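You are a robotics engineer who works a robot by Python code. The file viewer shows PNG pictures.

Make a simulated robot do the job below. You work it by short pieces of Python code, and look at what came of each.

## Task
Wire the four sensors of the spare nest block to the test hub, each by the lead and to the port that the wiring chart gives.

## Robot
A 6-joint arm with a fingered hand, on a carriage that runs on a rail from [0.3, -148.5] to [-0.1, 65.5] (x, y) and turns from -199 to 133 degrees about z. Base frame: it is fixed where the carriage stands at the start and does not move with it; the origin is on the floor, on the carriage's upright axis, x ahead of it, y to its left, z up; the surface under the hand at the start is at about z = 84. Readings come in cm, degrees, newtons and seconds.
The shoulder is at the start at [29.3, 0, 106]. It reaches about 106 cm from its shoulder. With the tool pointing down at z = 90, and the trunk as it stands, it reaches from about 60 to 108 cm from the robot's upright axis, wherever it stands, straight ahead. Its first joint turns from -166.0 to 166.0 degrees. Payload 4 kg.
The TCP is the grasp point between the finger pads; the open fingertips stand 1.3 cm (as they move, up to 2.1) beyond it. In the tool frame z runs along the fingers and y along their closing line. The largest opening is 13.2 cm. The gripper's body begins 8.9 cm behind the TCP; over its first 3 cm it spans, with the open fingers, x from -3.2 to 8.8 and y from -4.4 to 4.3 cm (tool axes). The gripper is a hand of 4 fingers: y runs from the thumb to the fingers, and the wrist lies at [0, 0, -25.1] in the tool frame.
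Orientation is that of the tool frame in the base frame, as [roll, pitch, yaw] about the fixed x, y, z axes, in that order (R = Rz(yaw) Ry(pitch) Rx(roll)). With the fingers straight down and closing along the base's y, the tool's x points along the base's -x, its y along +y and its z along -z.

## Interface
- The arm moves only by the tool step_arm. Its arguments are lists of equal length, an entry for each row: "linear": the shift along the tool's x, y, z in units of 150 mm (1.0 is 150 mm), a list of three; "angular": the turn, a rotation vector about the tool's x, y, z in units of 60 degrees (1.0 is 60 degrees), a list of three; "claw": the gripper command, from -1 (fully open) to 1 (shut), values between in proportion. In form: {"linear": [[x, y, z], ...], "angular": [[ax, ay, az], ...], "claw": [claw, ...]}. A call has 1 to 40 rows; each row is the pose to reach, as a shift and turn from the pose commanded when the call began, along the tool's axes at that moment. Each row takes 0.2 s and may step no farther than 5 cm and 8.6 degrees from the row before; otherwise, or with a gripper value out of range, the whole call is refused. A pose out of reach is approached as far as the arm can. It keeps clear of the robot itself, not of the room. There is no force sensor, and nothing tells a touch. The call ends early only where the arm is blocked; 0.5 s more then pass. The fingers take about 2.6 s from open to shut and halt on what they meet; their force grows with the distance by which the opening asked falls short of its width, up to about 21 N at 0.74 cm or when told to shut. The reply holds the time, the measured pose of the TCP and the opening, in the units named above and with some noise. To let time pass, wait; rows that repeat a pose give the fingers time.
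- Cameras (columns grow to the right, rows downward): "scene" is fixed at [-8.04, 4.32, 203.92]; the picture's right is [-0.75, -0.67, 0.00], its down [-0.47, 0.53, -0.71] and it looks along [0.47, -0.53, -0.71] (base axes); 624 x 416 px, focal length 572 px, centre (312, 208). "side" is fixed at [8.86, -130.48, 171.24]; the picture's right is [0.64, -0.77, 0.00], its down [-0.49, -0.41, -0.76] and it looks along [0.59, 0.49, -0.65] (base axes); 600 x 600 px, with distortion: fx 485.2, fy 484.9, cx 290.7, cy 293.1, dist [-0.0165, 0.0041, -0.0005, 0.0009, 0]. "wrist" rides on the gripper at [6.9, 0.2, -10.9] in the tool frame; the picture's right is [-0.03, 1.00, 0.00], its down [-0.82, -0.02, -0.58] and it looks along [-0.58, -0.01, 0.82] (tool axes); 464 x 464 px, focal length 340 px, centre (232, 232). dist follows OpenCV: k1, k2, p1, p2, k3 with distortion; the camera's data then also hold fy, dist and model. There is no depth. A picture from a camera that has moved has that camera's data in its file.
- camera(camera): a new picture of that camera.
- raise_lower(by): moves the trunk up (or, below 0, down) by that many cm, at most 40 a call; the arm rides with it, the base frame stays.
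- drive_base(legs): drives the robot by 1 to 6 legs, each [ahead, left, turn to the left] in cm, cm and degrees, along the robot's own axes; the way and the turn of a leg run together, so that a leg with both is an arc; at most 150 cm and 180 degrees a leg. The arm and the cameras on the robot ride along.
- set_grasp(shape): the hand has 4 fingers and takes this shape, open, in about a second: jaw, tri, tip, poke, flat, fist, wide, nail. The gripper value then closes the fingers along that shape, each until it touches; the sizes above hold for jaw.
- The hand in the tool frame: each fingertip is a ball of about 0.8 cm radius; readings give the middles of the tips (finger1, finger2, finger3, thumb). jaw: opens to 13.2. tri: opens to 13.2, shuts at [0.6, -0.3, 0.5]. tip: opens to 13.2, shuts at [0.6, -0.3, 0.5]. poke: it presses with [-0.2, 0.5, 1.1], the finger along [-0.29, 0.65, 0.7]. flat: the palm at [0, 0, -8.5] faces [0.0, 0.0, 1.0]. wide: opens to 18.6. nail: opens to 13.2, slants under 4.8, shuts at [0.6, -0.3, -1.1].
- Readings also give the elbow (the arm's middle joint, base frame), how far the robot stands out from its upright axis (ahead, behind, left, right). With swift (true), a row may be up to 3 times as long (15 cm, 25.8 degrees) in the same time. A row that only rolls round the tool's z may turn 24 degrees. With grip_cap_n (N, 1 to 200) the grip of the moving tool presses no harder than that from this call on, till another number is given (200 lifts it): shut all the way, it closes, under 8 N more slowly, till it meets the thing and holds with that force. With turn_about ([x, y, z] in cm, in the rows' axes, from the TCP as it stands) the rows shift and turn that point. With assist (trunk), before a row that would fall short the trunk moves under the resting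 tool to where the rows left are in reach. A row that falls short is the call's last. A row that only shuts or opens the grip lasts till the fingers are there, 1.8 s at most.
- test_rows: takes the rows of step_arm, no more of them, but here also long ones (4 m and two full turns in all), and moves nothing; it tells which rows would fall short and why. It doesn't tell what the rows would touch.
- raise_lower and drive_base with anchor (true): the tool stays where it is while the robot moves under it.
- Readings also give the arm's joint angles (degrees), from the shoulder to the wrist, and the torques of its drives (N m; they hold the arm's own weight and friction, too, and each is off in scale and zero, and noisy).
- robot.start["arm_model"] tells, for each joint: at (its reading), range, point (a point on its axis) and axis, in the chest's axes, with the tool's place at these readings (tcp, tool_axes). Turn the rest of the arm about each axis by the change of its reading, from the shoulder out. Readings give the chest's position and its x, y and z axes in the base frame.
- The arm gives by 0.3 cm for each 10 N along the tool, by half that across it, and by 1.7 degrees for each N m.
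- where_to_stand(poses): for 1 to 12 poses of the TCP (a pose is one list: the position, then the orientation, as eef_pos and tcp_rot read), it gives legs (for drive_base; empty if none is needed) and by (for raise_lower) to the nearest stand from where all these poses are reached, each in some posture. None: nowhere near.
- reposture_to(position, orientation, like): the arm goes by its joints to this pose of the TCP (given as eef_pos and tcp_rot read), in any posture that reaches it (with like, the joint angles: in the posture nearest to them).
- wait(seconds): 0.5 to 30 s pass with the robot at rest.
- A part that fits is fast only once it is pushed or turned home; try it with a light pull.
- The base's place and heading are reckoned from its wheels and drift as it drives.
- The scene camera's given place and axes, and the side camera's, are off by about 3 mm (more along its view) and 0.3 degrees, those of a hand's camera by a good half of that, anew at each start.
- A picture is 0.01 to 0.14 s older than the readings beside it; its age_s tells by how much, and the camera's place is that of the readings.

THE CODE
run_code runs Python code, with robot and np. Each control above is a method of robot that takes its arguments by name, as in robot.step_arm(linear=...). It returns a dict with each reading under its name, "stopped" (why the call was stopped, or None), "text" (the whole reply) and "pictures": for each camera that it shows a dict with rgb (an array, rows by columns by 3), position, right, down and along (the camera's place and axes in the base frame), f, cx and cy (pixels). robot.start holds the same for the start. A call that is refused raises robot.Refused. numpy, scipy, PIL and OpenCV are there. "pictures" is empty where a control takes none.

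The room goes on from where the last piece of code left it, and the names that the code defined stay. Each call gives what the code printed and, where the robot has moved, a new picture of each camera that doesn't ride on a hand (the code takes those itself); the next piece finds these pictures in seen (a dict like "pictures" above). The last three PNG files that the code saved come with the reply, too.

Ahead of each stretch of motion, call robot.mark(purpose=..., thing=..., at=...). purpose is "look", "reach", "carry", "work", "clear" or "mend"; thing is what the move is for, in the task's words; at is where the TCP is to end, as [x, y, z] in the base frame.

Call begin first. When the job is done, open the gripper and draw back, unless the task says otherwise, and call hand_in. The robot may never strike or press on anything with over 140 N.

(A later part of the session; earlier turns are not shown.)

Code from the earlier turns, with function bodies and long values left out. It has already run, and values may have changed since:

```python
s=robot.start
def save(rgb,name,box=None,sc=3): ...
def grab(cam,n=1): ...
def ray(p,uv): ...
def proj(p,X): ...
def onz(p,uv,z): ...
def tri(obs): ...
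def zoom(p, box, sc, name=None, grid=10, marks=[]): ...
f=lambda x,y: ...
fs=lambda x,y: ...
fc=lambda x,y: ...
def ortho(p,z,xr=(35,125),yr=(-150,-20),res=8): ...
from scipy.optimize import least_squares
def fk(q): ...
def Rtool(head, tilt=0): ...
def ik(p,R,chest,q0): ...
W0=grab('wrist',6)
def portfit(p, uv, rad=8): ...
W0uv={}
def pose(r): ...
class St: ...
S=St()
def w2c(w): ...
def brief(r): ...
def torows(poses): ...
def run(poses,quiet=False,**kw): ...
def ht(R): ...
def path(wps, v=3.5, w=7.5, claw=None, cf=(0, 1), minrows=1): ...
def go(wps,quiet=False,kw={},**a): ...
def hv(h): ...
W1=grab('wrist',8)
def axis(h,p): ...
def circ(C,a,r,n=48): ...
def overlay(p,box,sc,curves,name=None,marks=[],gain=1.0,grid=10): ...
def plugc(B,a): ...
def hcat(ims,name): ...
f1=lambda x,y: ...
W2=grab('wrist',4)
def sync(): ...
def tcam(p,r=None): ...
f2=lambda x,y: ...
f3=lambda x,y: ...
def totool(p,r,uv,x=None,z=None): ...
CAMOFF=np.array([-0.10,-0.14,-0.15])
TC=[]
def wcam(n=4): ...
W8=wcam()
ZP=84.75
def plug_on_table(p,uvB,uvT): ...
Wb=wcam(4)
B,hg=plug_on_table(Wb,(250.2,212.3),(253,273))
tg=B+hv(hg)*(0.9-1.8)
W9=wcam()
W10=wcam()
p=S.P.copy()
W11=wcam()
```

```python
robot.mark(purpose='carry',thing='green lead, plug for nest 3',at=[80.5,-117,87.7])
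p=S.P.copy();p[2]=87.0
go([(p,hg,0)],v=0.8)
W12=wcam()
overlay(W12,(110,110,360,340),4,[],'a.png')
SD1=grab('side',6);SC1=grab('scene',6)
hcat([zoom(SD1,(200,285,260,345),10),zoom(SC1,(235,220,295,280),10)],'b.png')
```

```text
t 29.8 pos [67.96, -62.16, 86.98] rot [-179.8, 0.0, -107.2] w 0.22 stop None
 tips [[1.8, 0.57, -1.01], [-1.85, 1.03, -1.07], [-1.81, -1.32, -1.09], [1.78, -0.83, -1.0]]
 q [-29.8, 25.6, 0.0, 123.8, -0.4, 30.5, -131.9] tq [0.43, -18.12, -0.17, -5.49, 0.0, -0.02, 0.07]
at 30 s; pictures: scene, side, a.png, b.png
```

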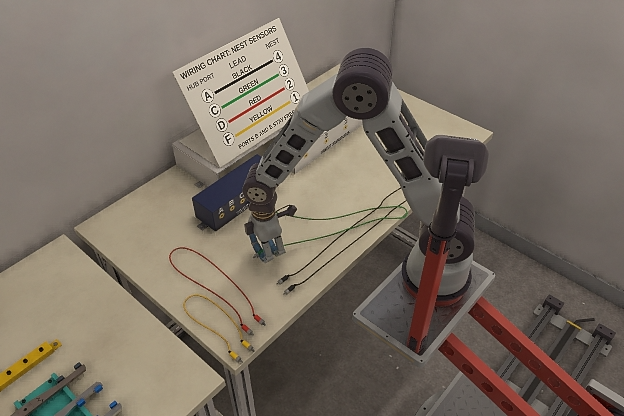

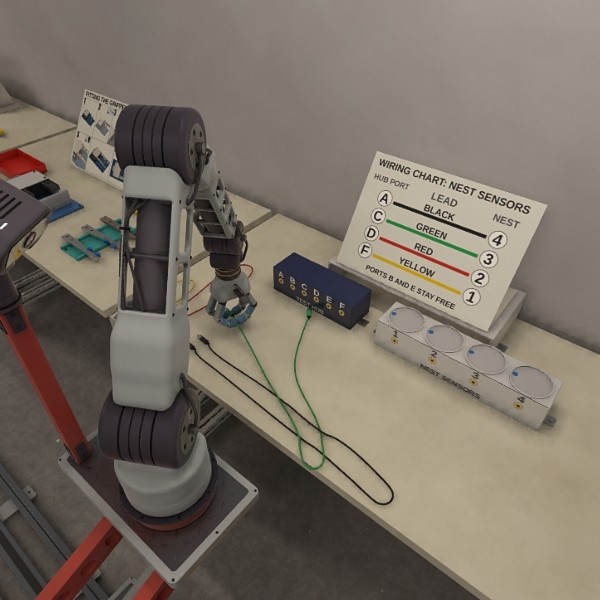

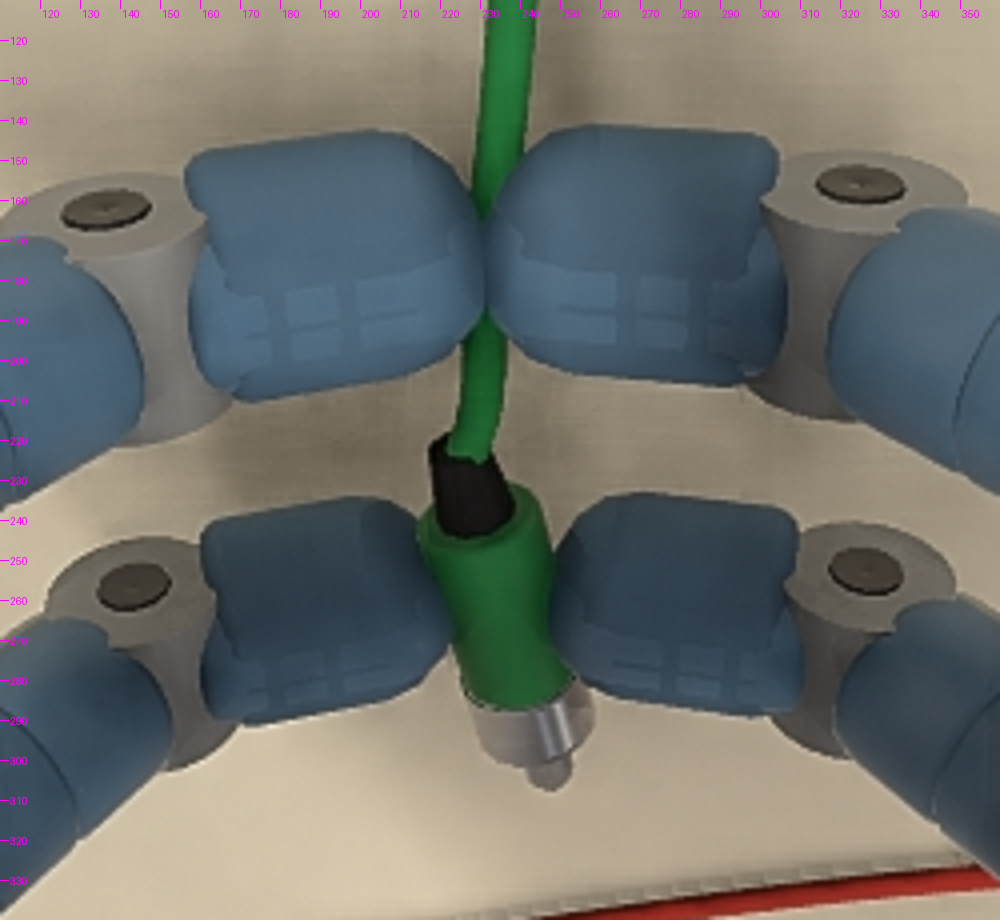

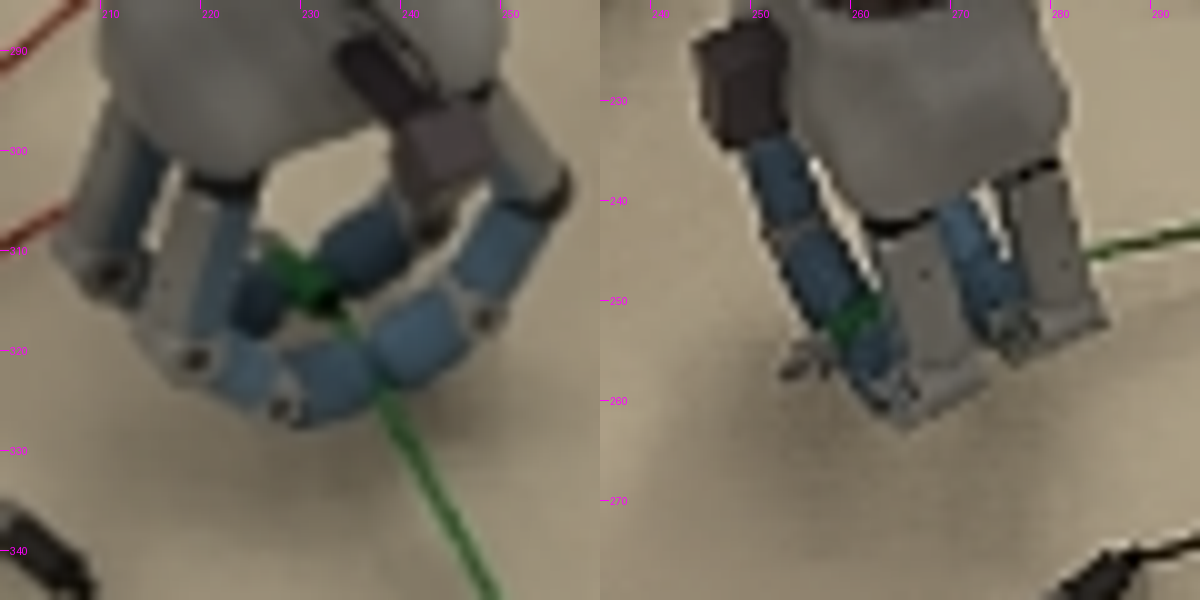

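```python
from scipy.ndimage import map_coordinates, gaussian_filter
from scipy.optimize import minimize
DIM=dict(rb=0.575,rn=0.6,sb=1.92,sn=2.7,rp=0.225,sp=3.58,r0=0.37,r1=0.29,s0=-0.8)
def contours(B,a,cam,D=None):
    # visible outline points of the plug: list of (name, Nx3)
    D=D or DIM;o=np.array(cam['position']);out=[]
    w=o-B;w=w-(w@a)*a;dist=np.linalg.norm(w);up=w/dist;sd=np.cross(a,up)
    def arc(s_,r,t0,t1,n):
        t=np.radians(np.linspace(t0,t1,n));return B+a*s_+r*(np.cos(t)[:,None]*up+np.sin(t)[:,None]*sd)
    def side(s0,s1,r0,r1,sg,n):
        u=np.linspace(0,1,n);r=r0+(r1-r0)*u;c=r/dist
        return B+a*(s0+(s1-s0)*u)[:,None]+r[:,None]*(c[:,None]*up+sg*np.sqrt(1-c*c)[:,None]*sd)
    out.append(('rearL',arc(0,D['rb'],100,135,5)));out.append(('rearR',arc(0,D['rb'],-135,-100,5)))
    out.append(('rim',arc(0,D['rb'],-60,60,9)))
    out.append(('boot',arc(0,D['r0'],-70,70,9)))
    out.append(('gn',arc(D['sb'],D['rn'],-65,65,15)))
    out.append(('nfL',arc(D['sn'],D['rn'],28,75,7)));out.append(('nfR',arc(D['sn'],D['rn'],-75,-28,7)))
    out.append(('tip',arc(D['sp'],D['rp'],-70,70,9)))
    for sg in(1,-1):
        out.append(('body',side(0.1,D['sb']-.1,D['rb'],D['rb'],sg,14)))
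        out.append(('nut',side(D['sb']+.08,D['sn']-.08,D['rn'],D['rn'],sg,7)))
        out.append(('pin',side(D['sp']-.33,D['sp']-.02,D['rp'],D['rp'],sg,4)))
        out.append(('bs',side(D['s0']+.1,-.1,D['r1'],D['r0'],sg,6)))
    return out
def edges(p,cs,rng=2.0,skip=()):
    # for each outline point: the nearest strong edge along its normal
    img=np.sqrt(np.clip(p['rgb'],0,255));img=np.stack([gaussian_filter(img[...,k],0.5) for k in range(3)],-1)
    raw=p['rgb'];ts=np.arange(-rng-.5,rng+.51,0.125);res=[]
    for ci,(nm,c) in enumerate(cs):
        if nm in skip: continue
        uv=proj(p,c).T;tg=np.gradient(uv,axis=0);tg/=np.linalg.norm(tg,axis=1)[:,None];nr=tg[:,::-1]*[1,-1]
        for j,(q,n) in enumerate(zip(uv,nr)):
            pts=q+ts[:,None]*n-0.5
            pr=np.stack([map_coordinates(img[...,k],[pts[:,1],pts[:,0]],order=1) for k in range(3)],-1)
            col=pr**2
            if np.any((col[:,2]>col[:,0]*1.25+3)&(col[:,2]>col[:,1]*1.03)): continue   # a finger is there
            g=np.linalg.norm(pr[8:]-pr[:-8],axis=1);t=ts[4:-4];i=np.argmax(g)
            if i in(0,len(g)-1) or g[i]<0.25: continue
            wg=np.clip(g-0.7*g[i],0,None)*(abs(t-t[i])<1.2);tt=(wg*t).sum()/wg.sum()
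            res.append((ci,j,q+tt*n,n,min(g[i],1.2)))
    return res
def fitplug(p,B,h,pit,prior=None,rngs=(3,2,1.5,1.5),skip=(),free=(),verbose=True):
    x=np.r_[B,h,pit,[DIM[k] for k in free]]
    def mk(x):
        D=dict(DIM);D.update(zip(free,x[5:]));return contours(x[:3],axis(x[3],x[4]),p,D)
    for rng in rngs:
        E=edges(p,mk(x),rng,skip)
        def res(x):
            cs=[proj(p,c).T for _,c in mk(x)]
            r=[(cs[ci][j]-q)@n*w for ci,j,q,n,w in E]
            return np.r_[r,prior(x) if prior else []]
        sol=least_squares(res,x,loss='soft_l1',f_scale=0.3,x_scale=np.r_[.1,.1,.1,2,2,[.1]*len(free)]);x=sol.x
    if verbose: print('fit n',len(E),'rms',np.sqrt(np.mean(sol.fun[:len(E)]**2)).round(2),x)
    return x,[c for _,c in mk(x)],[e[2] for e in E]
def tableprior(x): return [(x[2]-ZP)*50,x[4]*2]
def corr(p,r=None):
    q=dict(p);R=np.array([[ -0.578,-0.026,-0.815],[-0.015,1,-0.021],[0.816,0,-0.579]]) # along,right,down in tool
    M=np.c_[p['along'],p['right'],p['down']]@np.linalg.inv(R);q['position']=p['position']+M@CAMOFF;return q
ims=[]
for W_,B_,h_,box in((corr(W1),np.array([72.35,-65.65,ZP]),66.4,(200,95,260,195)),(W8,np.array([68.898,-61.653,ZP]),70.5,(295,195,355,295)),(W9,np.array([68.2,-61.29,ZP]),73.,(210,190,270,290))):
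    x,cs,E=fitplug(W_,B_,h_,0,tableprior,rngs=(4,3,2,1.5,1.5),free=('rb','rn','sb','sn','rp','sp','r0','r1'))
    ims.append(overlay(W_,box,8,cs,gain=1.3))
hcat(ims,'a.png')
```

```text
fit n 120 rms 0.39 [ 72.514 -65.486  84.75   67.146   0.297   0.593   0.63    1.947   2.754
   0.001   3.733   0.362   0.279]
fit n 123 rms 0.43 [ 68.898 -61.691  84.75   70.777   0.215   0.584   0.626   1.946   2.794
   0.267   3.548   0.358   0.272]
fit n 120 rms 0.55 [ 68.183 -61.378  84.75   74.313   0.851   0.574   0.62    1.908   2.737
   0.243   3.528   0.36    0.285]
at 30 s; pictures: a.png
```

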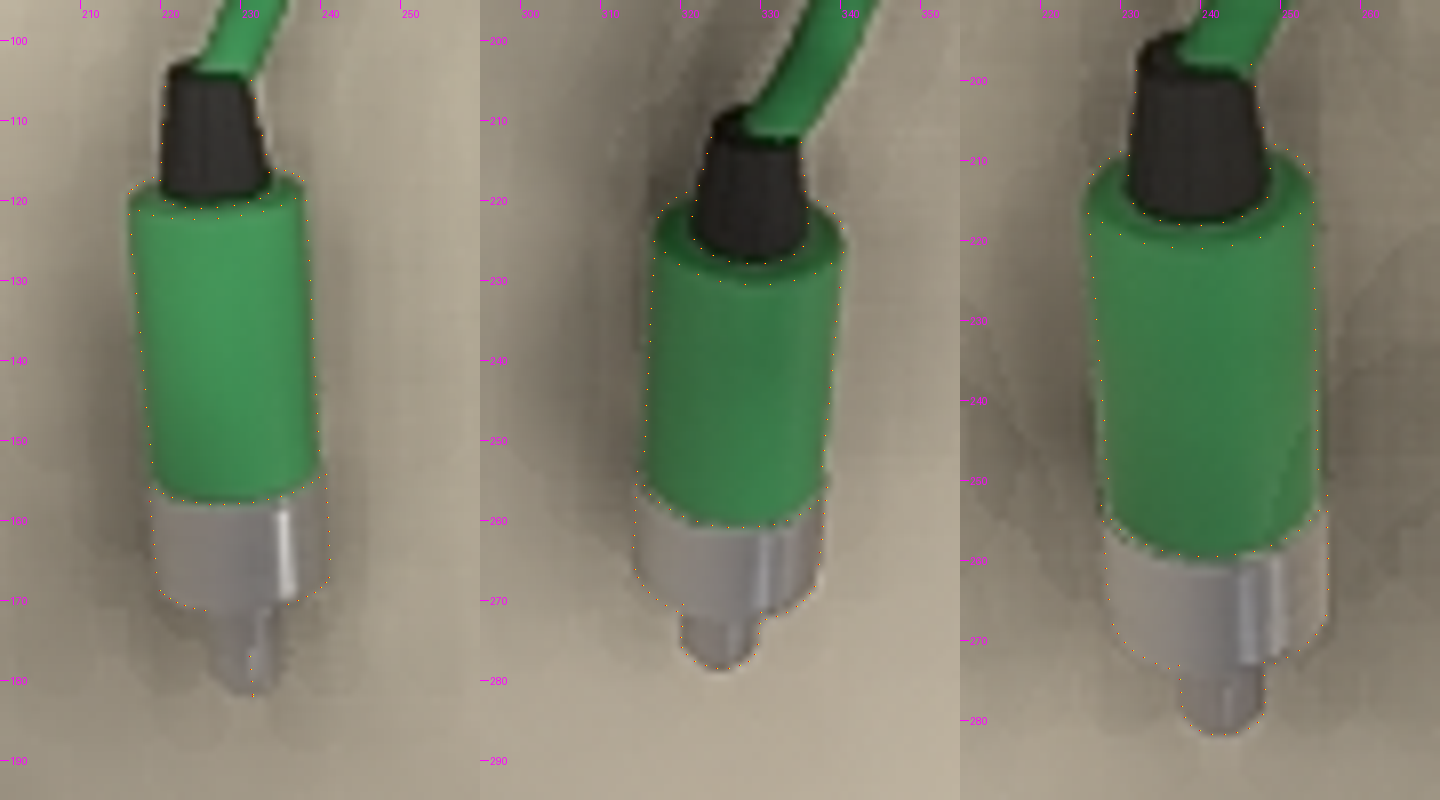

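```python
DIM.update(rb=0.58,rn=0.62,sb=1.93,sn=2.76,rp=0.25,sp=3.55,r0=0.36,r1=0.28)
# camera in a 'hand frame': x along the plug (tool -x), y = tool y, z up (tool -z); origin TCP
F=np.diag([-1.,1,-1])
def handcam(p):
    m=np.mean(TC+[np.r_[tcam(W2,{'eef_pos':[72.05,-66.28,87.5],'tcp_rot':[179.9,0,-113.6]})],np.r_[tcam(s['pictures']['wrist'],s)]],0)
    q=dict(p);q['position']=F@(np.array([6.87,0.17,-11.0])+CAMOFF)
    q['right']=F@np.array([-0.0263,0.99965,0.0003]);q['along']=F@np.array([-0.5786,-0.0155,0.8155]);q['down']=np.cross(q['along'],q['right'])
    return q
print(np.mean(TC,0),handcam(W12)['down'])
def held(p,init,box=(190,200,280,320),name=None,zprior=True,rngs=(5,3,2,1.5,1.5),sc=8,marks=[]):
    H=handcam(p);zt=-np.mean([S.r['fingertips'][1][2],S.r['fingertips'][2][2]])
    def pr(x):
        a=axis(x[3],x[4]);g=x[:3]+a*(1.8-x[0])/a[0];return [(g[2]-(zt-0.15))*(6 if zprior else 0)]
    x,cs,E=fitplug(H,np.array(init[:3]),init[3],init[4],pr,rngs=rngs)
    a=axis(x[3],x[4]);tip=x[:3]+a*DIM['sp'];print(' tip',tip,'grip',x[:3]+a*(1.8-x[0])/a[0],'tip px',proj(H,tip))
    im=overlay(H,box,sc,cs,name,gain=1.3,marks=marks);return x,im
H=handcam(W12)
Bi=onz(H,(110+483/4,110+518/4),0.9);Ti=onz(H,(110+551/4,110+770/4),0.9);print(Bi,Ti,np.linalg.norm(Ti-Bi))
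hi=np.degrees(np.arctan2(*(Ti-Bi)[1::-1]))
x1,im1=held(W12,[*Bi,hi,0]);x2,im2=held(W12,[*Bi,hi,0],zprior=False)
hcat([im1,im2],'a.png');XH=x1
```

```text
[  6.847   0.127 -10.998  -0.026   1.      0.001  -0.816  -0.021  -0.577
  -0.577  -0.016   0.817] [ 0.815 -0.021  0.579]
[ 0.846 -0.221  0.9  ] [4.261 0.418 0.9  ] 3.4744071896404853
fit n 100 rms 0.6 [ 0.749 -0.273  0.978 11.201  0.053]
 tip [4.232 0.416 0.981] grip [ 1.8   -0.065  0.979] tip px [247.764 303.437]
fit n 100 rms 0.6 [ 0.73  -0.273  1.004 11.188 -0.124]
 tip [4.212 0.416 0.996] grip [ 1.8   -0.061  1.001] tip px [247.777 303.375]
at 30 s; pictures: a.png
```

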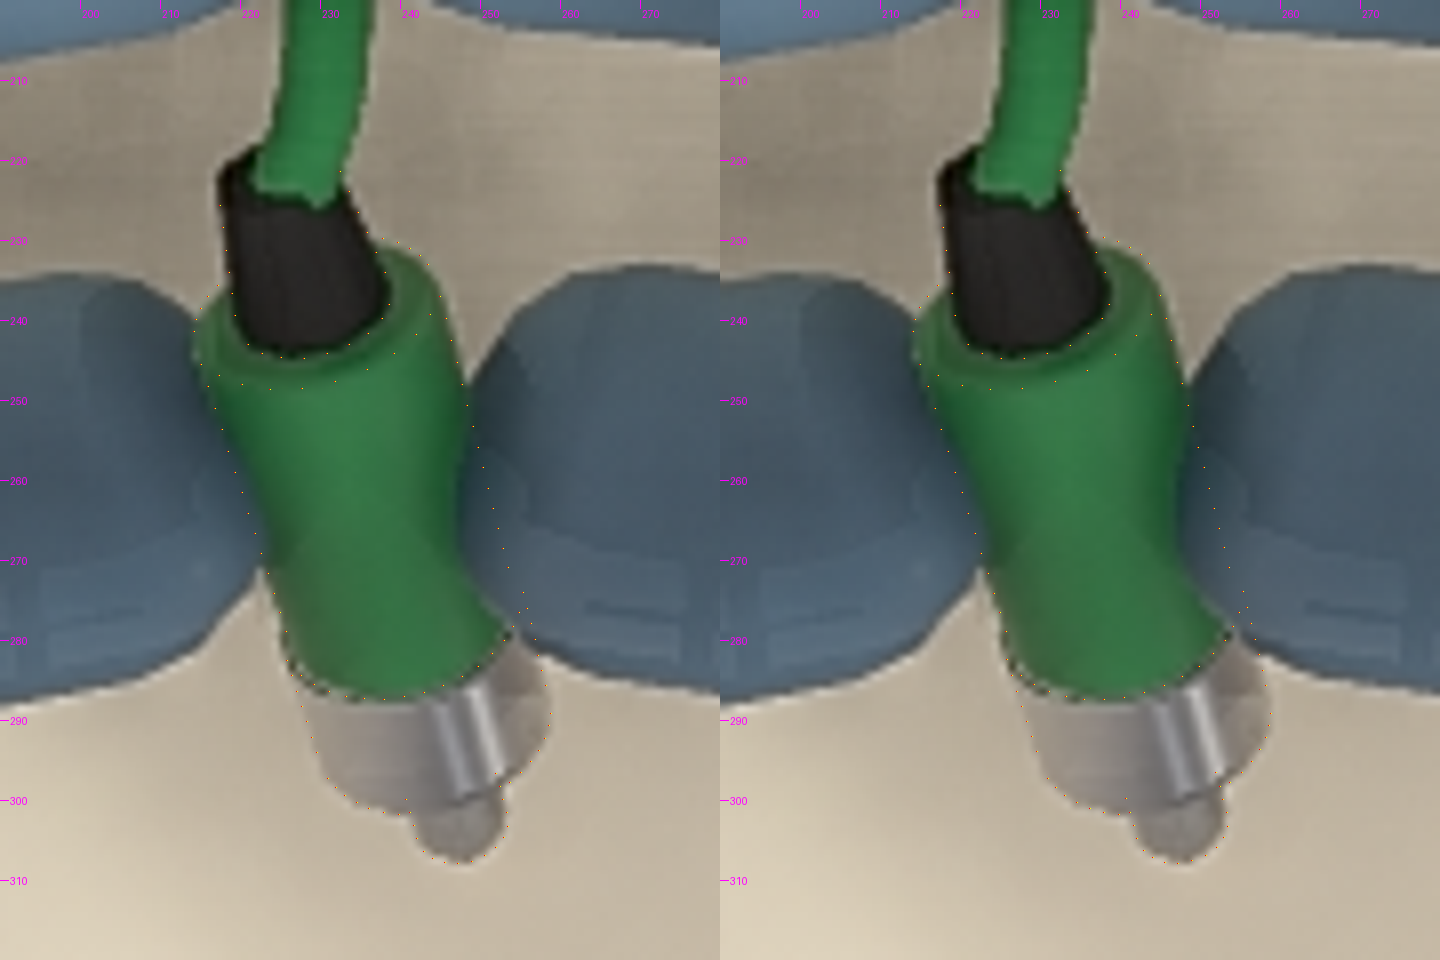

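```python
sync()
robot.mark(purpose='carry',thing='green lead, plug for nest 3',at=[77.6,-116.5,87.9])
wp=[(np.array([73,-72,96.]),55,0),(np.array([76,-98,96.]),15,0),(np.array([77.6,-116.5,87.9]),-9,0)]
print(robot.test_rows(**torows(path(wp,v=3.2)[0]))['text'])
go(wp,v=3.2)
W13=wcam()
zoom(W13,(0,0,464,464),2,'a.png',grid=50)
XH,im=held(W13,XH,name='b.png',box=(180,200,300,400),sc=5)
```

```text
every row is in reach
fingertips at the last pose, as now bent (base frame): [[75.8, -115.5, 88.8], [79.4, -115.6, 88.9], [79.0, -117.9, 88.9], [75.5, -116.9, 88.8]]
t 34.5 pos [77.48, -116.29, 87.92] rot [-180.0, 0.1, 171.0] w 0.23 stop None
 tips [[1.8, 0.57, -1.01], [-1.85, 1.03, -1.07], [-1.81, -1.32, -1.09], [1.8, -0.77, -1.11]]
 q [34.0, 36.9, 0.0, 99.4, 0.0, 43.7, -114.4] tq [-0.28, -23.41, -0.48, -6.13, -0.12, -0.1, 0.03]
fit n 93 rms 0.58 [ 0.813 -0.27   0.917 10.788  0.506]
 tip [4.3   0.395 0.948] grip [ 1.8   -0.082  0.926] tip px [247.232 303.962]
at 34 s; pictures: scene, side, a.png, b.png
```

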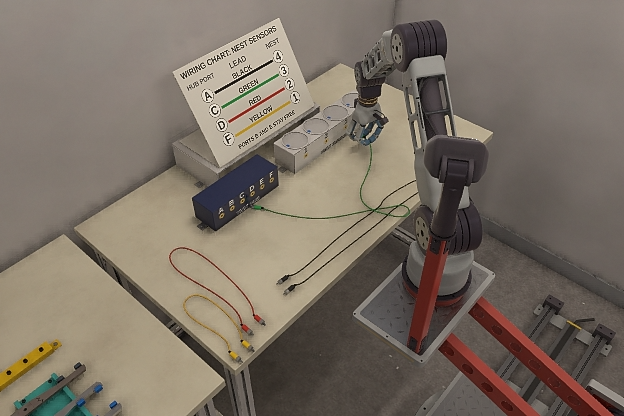

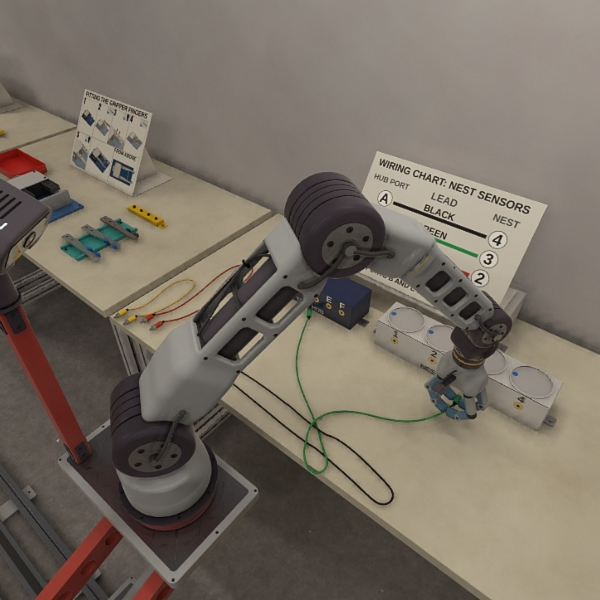

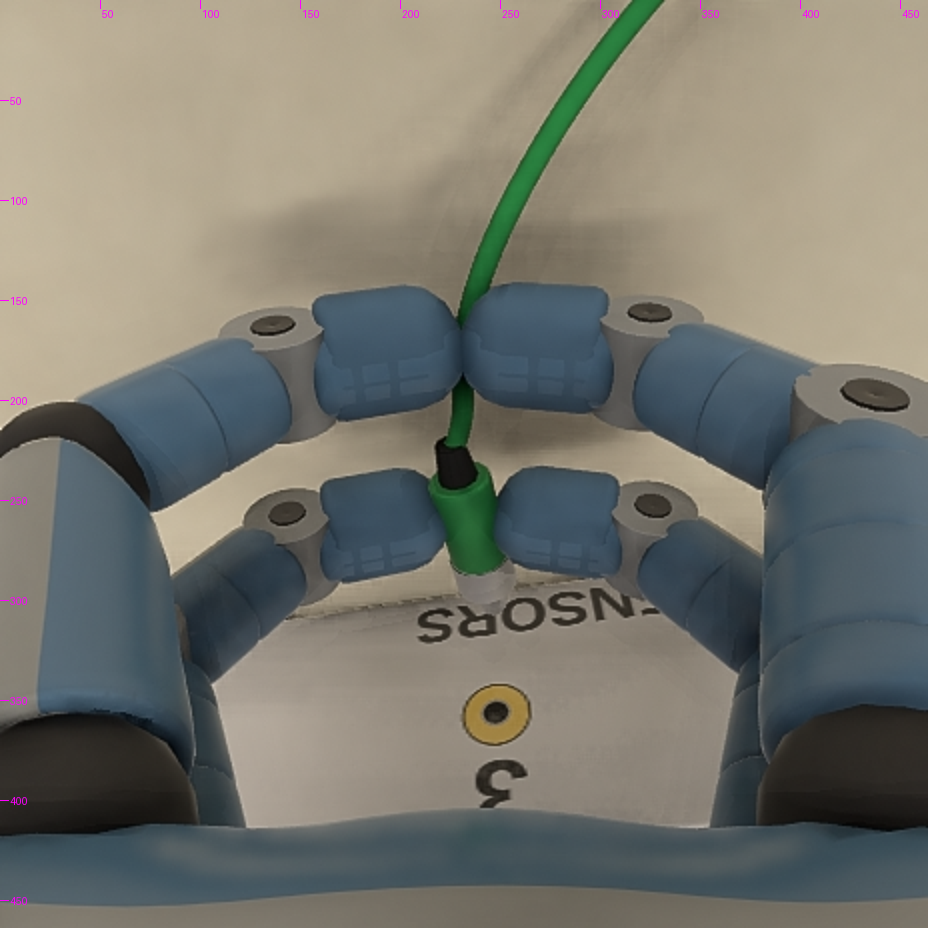

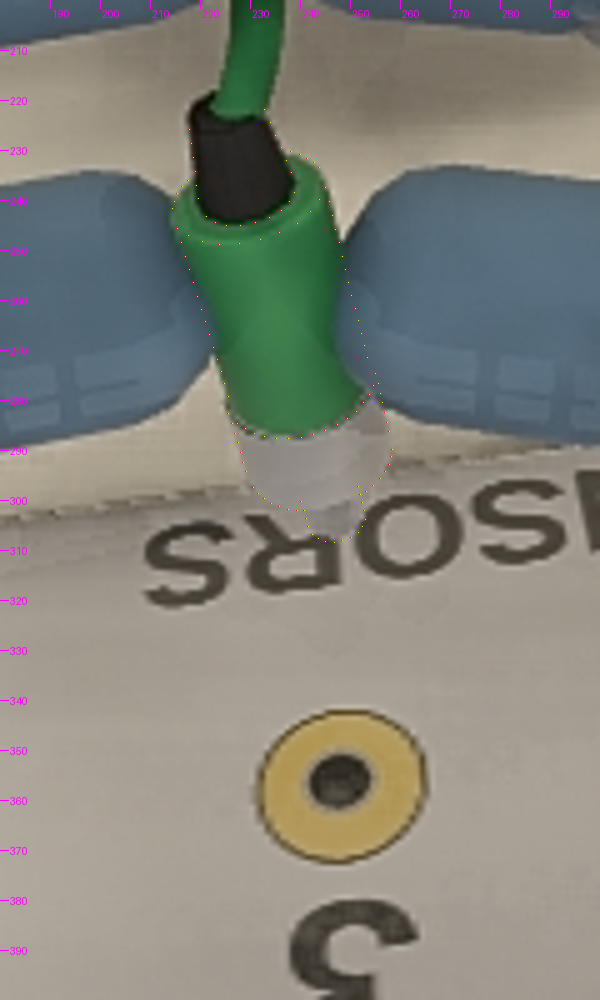

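```python
def ringfit(p,C,R0=0.84,rng=(4,2,1.5),t=(0,360),fixx=None,free_r=True,n=72):
    # the port's outer ring, a circle in a plane x=const; centre at the gold's edge
    img=p['rgb'];g=gaussian_filter(img[...,0]-img[...,2],0.5)
    th=np.radians(np.linspace(t[0],t[1],n,endpoint=False));U=np.c_[0*th,np.cos(th),np.sin(th)]
    x=np.r_[C,R0]
    for rg in rng:
        uv=proj(p,x[:3]+x[3]*U).T;c=proj(p,x[:3]);E=[]
        uv2=proj(p,x[:3]+x[3]*np.c_[0*th,np.cos(th+.01),np.sin(th+.01)]).T
        for j,q in enumerate(uv):
            tg=uv2[j]-q;nn=np.array([tg[1],-tg[0]]);nn/=np.linalg.norm(nn)
            if nn@(q-c)<0: nn=-nn
            ts=np.arange(-rg-1.5,rg+1.6,.1);pts=q+ts[:,None]*nn-.5
            pr=map_coordinates(g,[pts[:,1],pts[:,0]],order=1);hi=pr[:10].mean();lo=pr[-10:].mean()
            if hi-lo<25 or hi<45: continue
            k=np.where(pr>(hi+lo)/2)[0][-1];E.append((j,q+ts[k]*nn,nn))
        def res(y):
            uv=proj(p,y[:3]+y[3]*U).T
            return np.r_[[(uv[j]-q)@nn for j,q,nn in E],(y[0]-fixx)*100 if fixx else 0,0 if free_r else (y[3]-R0)*300]
        sol=least_squares(res,x,loss='soft_l1',f_scale=.3);x=sol.x
    return x,len(E),np.sqrt(np.mean(sol.fun[:len(E)]**2)),x[:3]+x[3]*U
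def onx(p,uv,x):
    o,d=ray(p,uv);return o+d*(x-o[0])/d[0]
C=onx(W13,(248.3,357),85.8);print(C)
x,n,e,c=ringfit(W13,C,fixx=85.8);print(x,n,e,proj(W13,x[:3]))
for uv in((150,308.5),(185,303.7),(215,300.2),(280,291.5)): print(onz(W13,uv,84.17))
overlay(W13,(140,270,330,390),6,[c],'a.png',marks=[proj(W13,x[:3])])
W0c=corr(W0)
for k in W0uv:
    print(k,onx(W0c,W0uv[k],85.8),onx(W0c,W0uv[k],86.0))
for uv in((100,270.5),(200,270.8),(300,270.3),(380,270)): print(onz(W0c,uv,84.17))
print(W13['position'],TC[-1])
```

```text
[  85.8   -117.165   88.789]
[  85.8   -117.167   88.773    0.812] 72 0.0735021467067821 [248.239 356.704]
[  86.227 -123.432   84.17 ]
[  86.208 -121.109   84.17 ]
[  86.246 -119.172   84.17 ]
[  86.23  -115.077   84.17 ]
2 [  85.8   -107.305   89.153] [  86.    -107.387   88.951]
1 [ 85.8   -97.661  89.117] [ 86.    -97.694  88.915]
F [ 85.8   -82.598  88.984] [ 86.    -82.552  88.782]
E [ 85.8   -78.655  88.993] [ 86.    -78.589  88.79 ]
D [ 85.8   -74.696  88.972] [ 86.    -74.61   88.769]
C [ 85.8   -70.755  88.93 ] [ 86.    -70.647  88.727]
[  85.976 -114.762   84.17 ]
[ 86.297 -97.604  84.17 ]
[ 86.435 -80.465  84.17 ]
[ 86.567 -66.793  84.17 ]
[  70.837 -115.214   99.14 ] [  6.81    0.164 -11.082  -0.027   1.      0.     -0.816  -0.022  -0.577
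  -0.577  -0.016   0.817]
at 34 s; pictures: a.png
```

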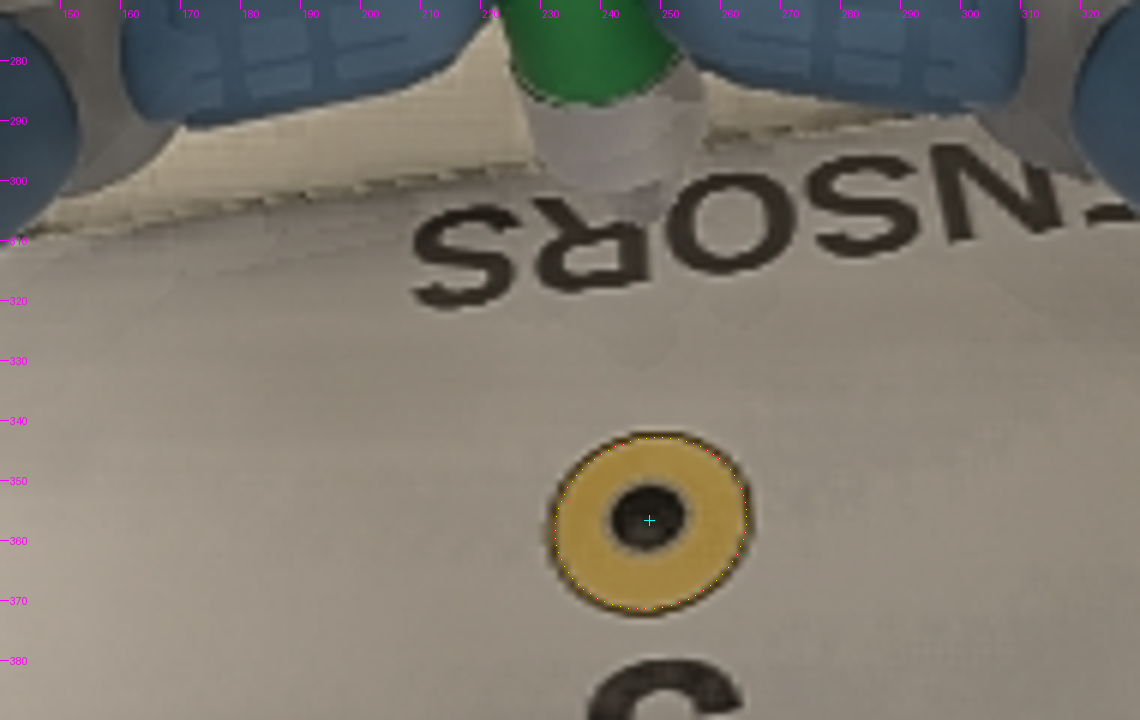

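```python
ZT=84.17
def footline(p,ys,x0=86.2,rg=6,ims=None):
    img=p['rgb'];ch=gaussian_filter((img[...,0]-img[...,2]),0.4)/gaussian_filter(img.sum(-1),0.4);out=[]
    for y in ys:
        q=proj(p,[x0,y,ZT]);q2=proj(p,[x0+.1,y,ZT]);n=(q2-q)/np.linalg.norm(q2-q)
        if not(10<q[0]<454 and 10<q[1]<400): continue
        ts=np.arange(-rg,rg+.01,.1);pts=q+ts[:,None]*n-.5
        col=np.stack([map_coordinates(img[...,k],[pts[:,1],pts[:,0]],order=1) for k in range(3)],-1)
        pr=map_coordinates(ch,[pts[:,1],pts[:,0]],order=1);hi=pr[:15].mean();lo=pr[-15:].mean()
        if hi-lo<.02 or hi<.045 or hi>.11 or abs(pr[:15]-hi).max()>.01 or np.any(col[:,2]>col[:,0]*1.3+4): continue
        k=np.where(pr<(hi+lo)/2)[0][0];out.append(onz(p,q+ts[k]*n,ZT))
    return np.array(out)
fl=footline(W13,np.arange(-126,-110,.25));print(len(fl),np.median(fl[:,0]),fl[:,0].std(),np.polyfit(fl[:,1]+117,fl[:,0],1))
fl=footline(W0c,np.arange(-112,-66,.5),rg=3);print(len(fl),np.median(fl[:,0]),fl[:,0].std(),np.polyfit(fl[:,1]+90,fl[:,0],1));print(fl[::6])
```

```text
14 86.35431147235391 0.026853731952147946 [-0.011 86.316]
69 86.42734415453556 0.14670453878822118 [ 0.002 86.428]
[[  86.487 -112.006   84.17 ]
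 [  86.289 -108.506   84.17 ]
 [  86.379 -105.007   84.17 ]
 [  86.403 -102.007   84.17 ]
 [  86.472  -99.007   84.17 ]
 [  86.473  -96.008   84.17 ]
 [  86.291  -93.008   84.17 ]
 [  86.607  -82.508   84.17 ]
 [  86.582  -79.508   84.17 ]
 [  86.111  -74.008   84.17 ]
 [  86.112  -70.508   84.17 ]
 [  86.546  -67.508   84.17 ]]
at 34 s; pictures: none, as the robot has not moved
```

```python
H=handcam(W13);print('PIP',onx(H,(437.5,197),-2.65))
XW=86.27
def tipof(x): return x[:3]+axis(x[3],x[4])*DIM['sp']
def Rh(h,t=0): return Rtool(h,t)@F      # hand frame -> base
def tcp_for(tip,x,h,t=0): return np.array(tip)-Rh(h,t)@tipof(x)
def Pest(p):
    # TCP from both readings (arm and camera)
    return (p['P']+p['raw']-p['R']@np.array([6.86,0.15,-11.0]))/2
def basecam(p):
    H=handcam(p);M=p['R']@F;q=dict(p);q['position']=Pest(p)+M@H['position']
    Mr=np.c_[p['along'],p['right'],p['down']];Me=M@np.c_[H['along'],H['right'],H['down']]
    U,_,Vt=np.linalg.svd(Mr+Me);Mm=U@Vt;q['along'],q['right'],q['down']=Mm.T
    q['M']=Mm@np.c_[H['along'],H['right'],H['down']].T;q['position']=Pest(p)+q['M']@H['position'];return q
Q=basecam(W13);x,n,e,c=ringfit(Q,C,fixx=XW);print(x,Pest(W13));port=x[:3];RR=x[3]
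S.P=Pest(W13)
tg=tcp_for(port-[1.0,0,0],XH,-7.5);print(tg)
robot.mark(purpose='carry',thing='green lead, plug for nest 3',at=list(tg))
go([(tg,-7.5,0)],v=1.5)
W14=wcam()
Q=basecam(W14);x,n,e,c=ringfit(Q,port,R0=RR,fixx=XW);print(x,n,e,Pest(W14),S.P)
XH,im=held(W14,XH,name='b.png',box=(190,210,300,350),sc=8,marks=[proj(Q,x[:3])])
tipb=Pest(W14)+Q['M']@tipof(XH);print('tip',tipb,'port-tip',x[:3]-tipb)
```

```text
PIP [-2.65   4.792  4.089]
[  86.27  -117.21    88.422    0.838] [  77.506 -116.287   87.961]
[  80.956 -117.04    87.474]
t 35.7 pos [81.04, -117.15, 87.36] rot [-179.8, -0.1, 172.0] w 0.23 stop None
 tips [[1.8, 0.57, -1.01], [-1.85, 1.03, -1.07], [-1.81, -1.32, -1.09], [1.8, -0.77, -1.11]]
 q [32.9, 41.0, 0.0, 92.3, -0.1, 46.7, -114.4] tq [-0.02, -25.59, -0.37, -6.91, 0.0, -0.01, 0.05]
[  86.27  -117.255   88.633    0.833] 72 0.09208519897717994 [  81.014 -117.214   87.404] [  80.956 -117.04    87.474]
fit n 90 rms 0.61 [ 0.892 -0.274  0.81  10.978  2.612]
 tip [4.373 0.401 0.972] grip [ 1.8   -0.098  0.853] tip px [247.411 305.554]
tip [  85.403 -117.417   88.368] port-tip [0.867 0.162 0.265]
at 36 s; pictures: scene, side, b.png
```

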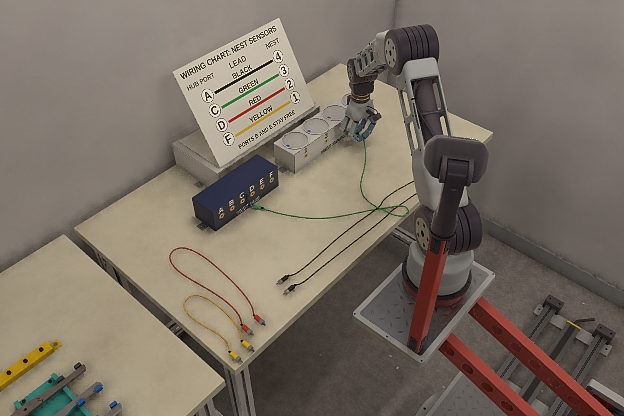

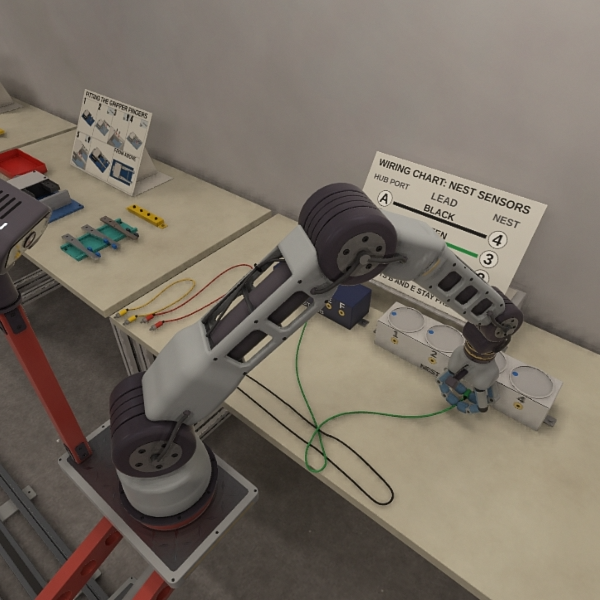

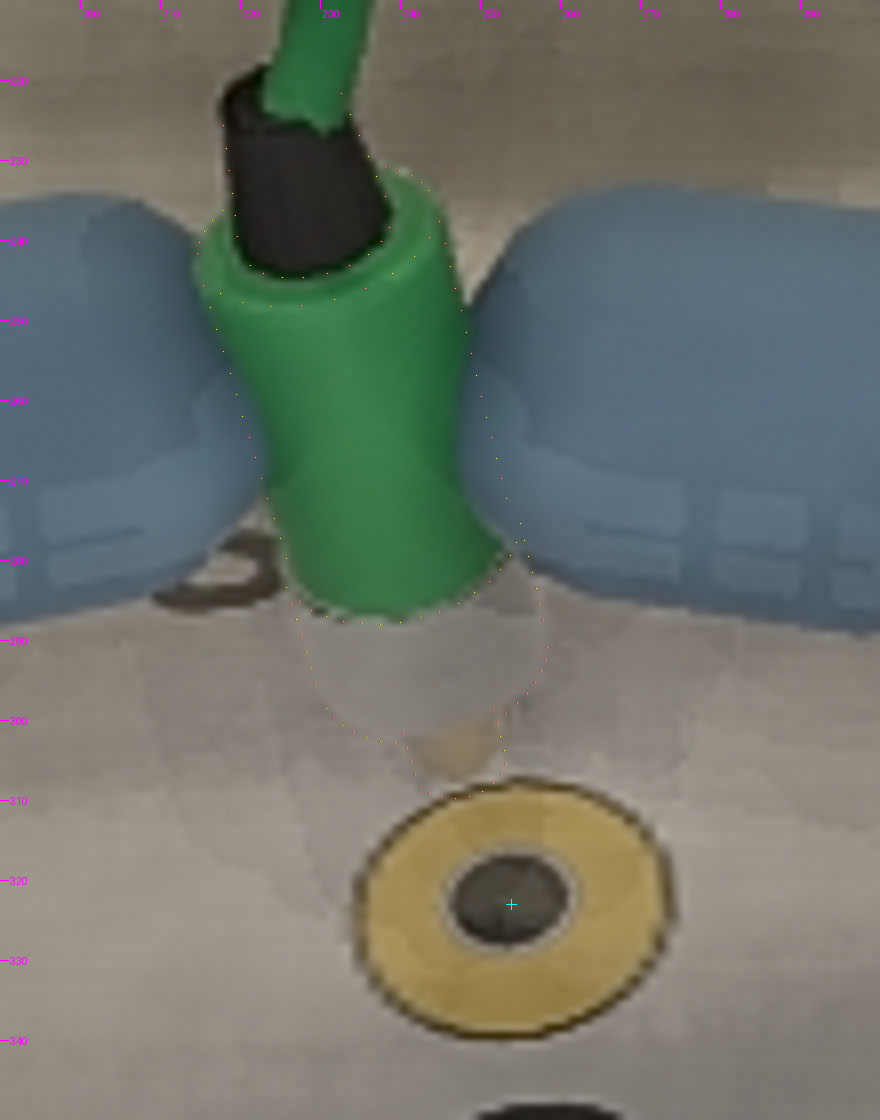

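```python
XH=x1.copy()
def rel(p,XH,R0=0.835,port=None,show='a.png',sc=9):
    Q=basecam(p);x,n,e,c=ringfit(Q,port,R0=R0,fixx=XW)
    tipb=Pest(p)+Q['M']@tipof(XH);d=x[:3]-tipb
    print('port',x,n,round(e,2),'tip',tipb,'port-tip',d,'Pest',Pest(p),'cmd',S.P)
    H=handcam(p);cs=[c_ for _,c_ in contours(XH[:3],axis(XH[3],XH[4]),H)]
    im=overlay(H,(195,215,295,345),sc,cs,show,gain=1.3,marks=[proj(Q,x[:3]),proj(H,tipof(XH))])
    return d,x[:3]
d,port=rel(W14,XH,port=port)
go([(S.P+d-[0.3,0,0],S.h,0)],v=0.4)
W15=wcam()
d,port=rel(W15,XH,port=port)
```

```text
port [  86.27  -117.255   88.633    0.833] 72 0.09 tip [  85.265 -117.383   88.377] port-tip [1.005 0.128 0.256] Pest [  81.014 -117.214   87.404] cmd [  80.956 -117.04    87.474]
t 36.4 pos [81.68, -117.08, 87.72] rot [-179.8, -0.1, 172.0] w 0.23 stop None
 tips [[1.8, 0.57, -1.01], [-1.85, 1.03, -1.07], [-1.81, -1.32, -1.09], [1.8, -0.77, -1.11]]
 q [32.5, 41.3, 0.0, 91.1, -0.1, 47.6, -114.0] tq [0.18, -24.91, -0.37, -7.16, 0.06, 0.05, 0.0]
port [  86.27  -117.34    88.596    0.831] 56 0.14 tip [  85.935 -117.302   88.712] port-tip [ 0.335 -0.038 -0.115] Pest [  81.684 -117.134   87.739] cmd [  81.661 -116.912   87.73 ]
at 36 s; pictures: scene, side, a.png
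```

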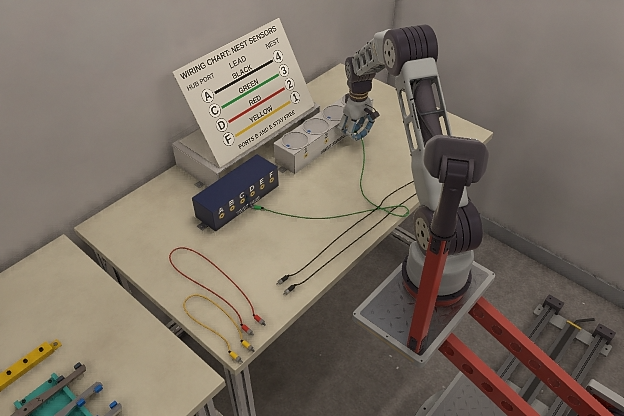

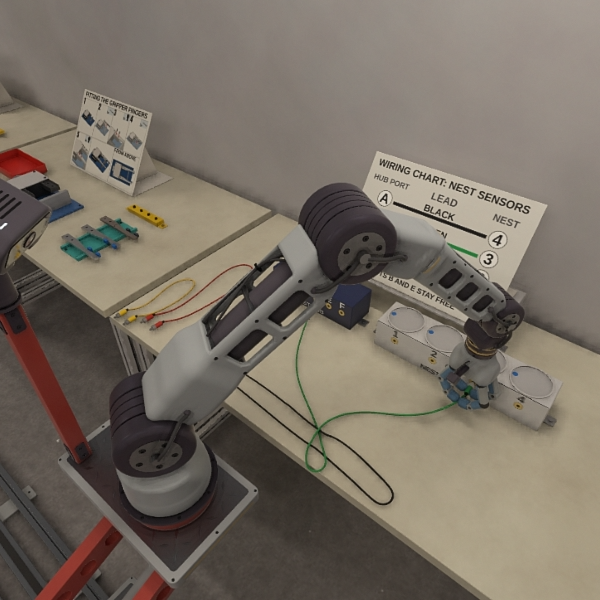

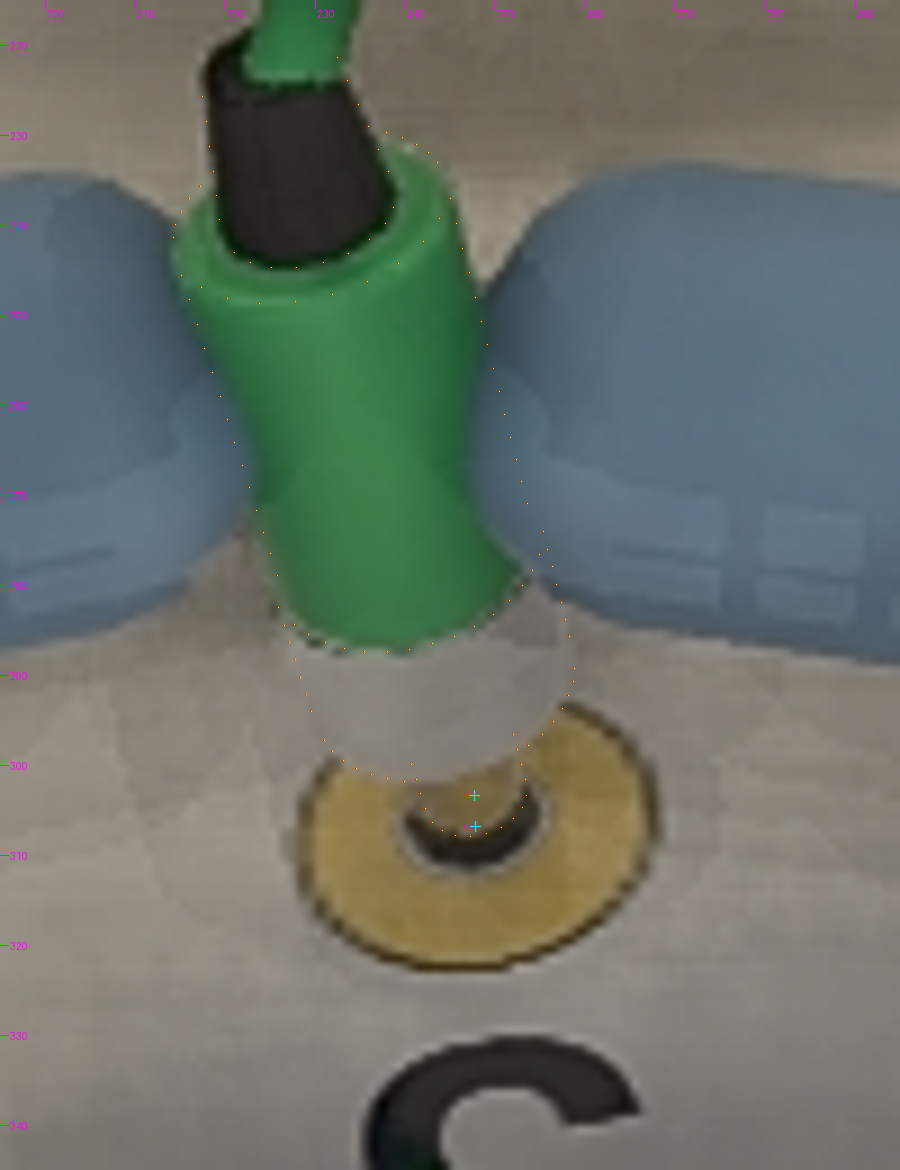

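```python
robot.mark(purpose='work',thing='green plug into nest 3',at=list(S.P+[1.2,0,-0.1]))
go([(S.P+[0.2,-0.03,-0.11],S.h,0),(S.P+[0.65,-0.03,-0.11],S.h,0)],v=0.25)
W16=wcam()
d,port_=rel(W16,XH,port=port)
```

```text
t 37.4 pos [82.24, -117.09, 87.55] rot [-179.9, 0.0, 172.0] w 0.22 stop None
 tips [[1.8, 0.57, -1.01], [-1.85, 1.03, -1.07], [-1.81, -1.32, -1.09], [1.8, -0.77, -1.11]]
 q [32.3, 41.8, 0.0, 90.3, 0.0, 47.9, -113.8] tq [-1.71, -26.2, -0.13, -9.11, 0.56, -1.2, 0.0]
port [  86.27  -117.276   88.478    0.832] 48 0.06 tip [  86.444 -117.282   88.505] port-tip [-0.174  0.007 -0.028] Pest [  82.195 -117.111   87.525] cmd [  82.311 -116.942   87.62 ]
at 37 s; pictures: scene, side, a.png
```

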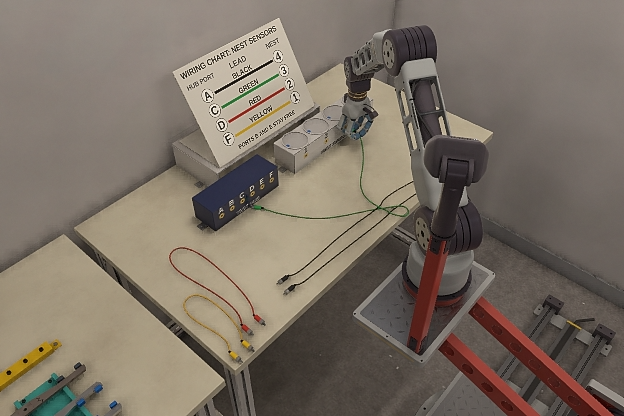

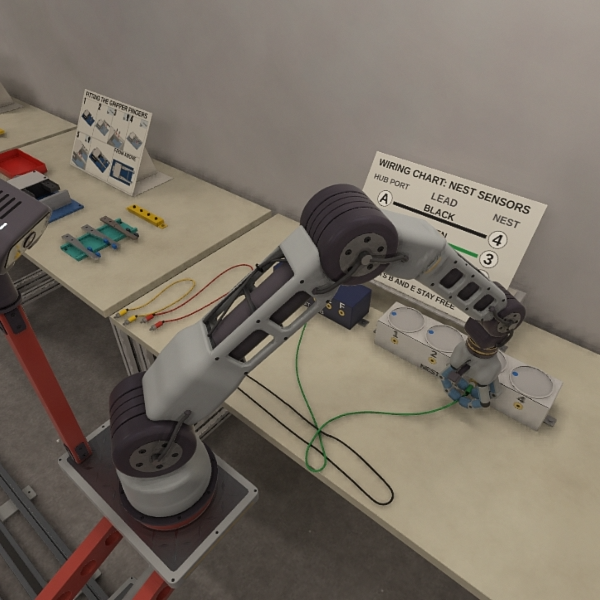

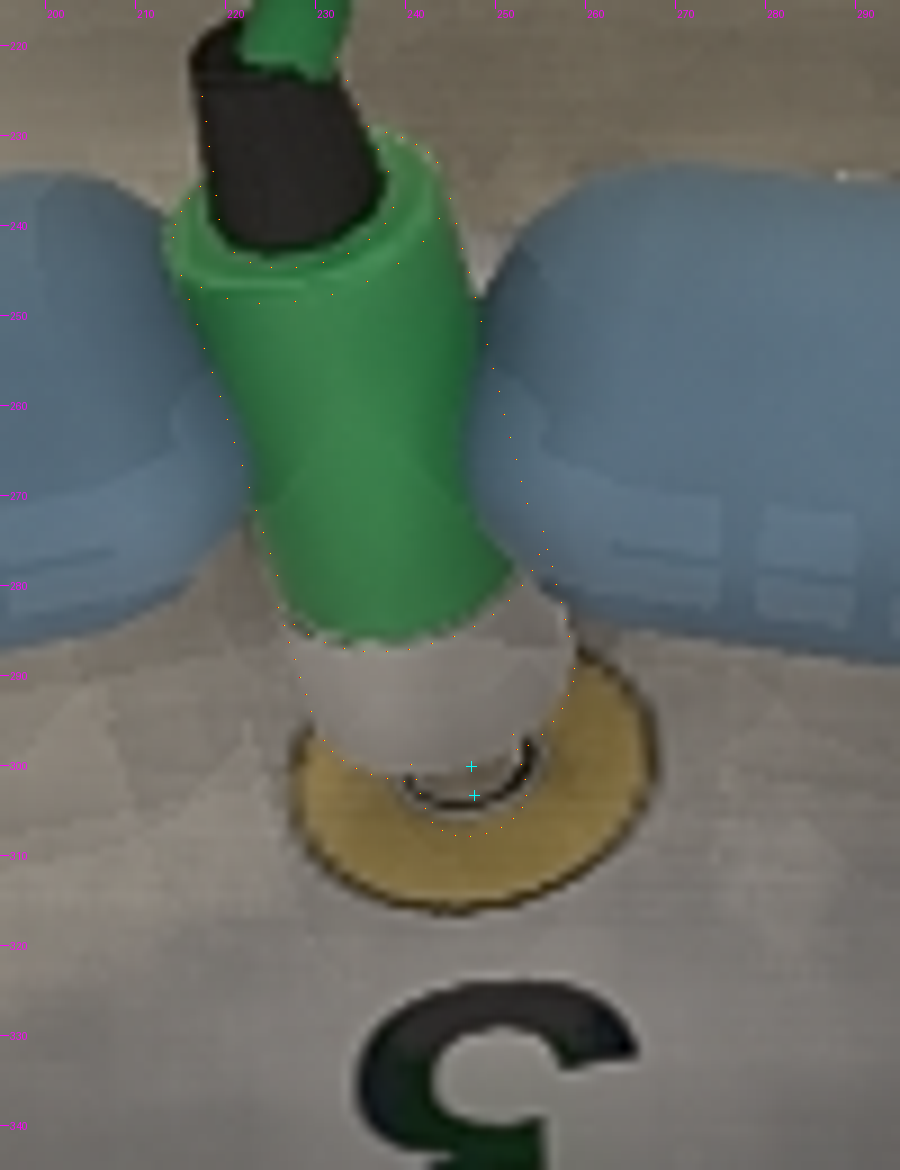

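```python
def force(r,ref):
    q=np.array(r['joint angles']);idx=[0,1,3,4,5,6];J=[]
    P,R,_=fk(q);g=P+R@np.array([-1.8,0,-1.0])
    for i in idx:
        qq=q.copy();qq[i]+=.01;P2,R2,_=fk(qq);J.append((P2+R2@np.array([-1.8,0,-1.0])-g)/np.radians(.01)/100)
    J=np.array(J);dt=(np.array(r['joint torques'])-np.array(ref))[idx];w=1/np.array([.35,.6,.35,.08,.08,.06])
    return np.linalg.lstsq(J*w[:,None],dt*w,rcond=None)[0]   # force that the hand puts on the world
REF=[0.1,-25.4,-0.37,-7.1,0.03,0.02,0.02]
print(force(S.r,REF))
def pivot(h_new,g=np.array([1.8,-0.07,0.98]),t=0):
    return S.P+Rh(S.h,S.t)@g-Rh(h_new,t)@g
go([(pivot(-0.5)+[0.15,0.2,0],-0.5,0)],v=0.3,w=2.5)
W17=wcam();print(force(S.r,REF))
d,port_=rel(W17,XH,port=port)
```

```text
[ 5.841 -0.169 -0.478]
t 38.5 pos [82.26, -117.08, 87.41] rot [180.0, 0.2, 179.0] w 0.22 stop None
 tips [[1.8, 0.57, -1.01], [-1.85, 1.03, -1.07], [-1.81, -1.32, -1.09], [1.85, -0.77, -0.98]]
 q [32.3, 41.9, 0.0, 90.2, 0.2, 47.8, -121.0] tq [-2.83, -26.34, -0.63, -9.64, 0.96, -1.29, -0.12]
[7.305 1.427 0.06 ]
port [  86.27  -117.226   88.449    0.838] 47 0.1 tip [  86.478 -116.739   88.481] port-tip [-0.208 -0.487 -0.032] Pest [  82.242 -117.085   87.487] cmd [  82.437 -116.961   87.62 ]
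at 38 s; pictures: scene, side, a.png
```

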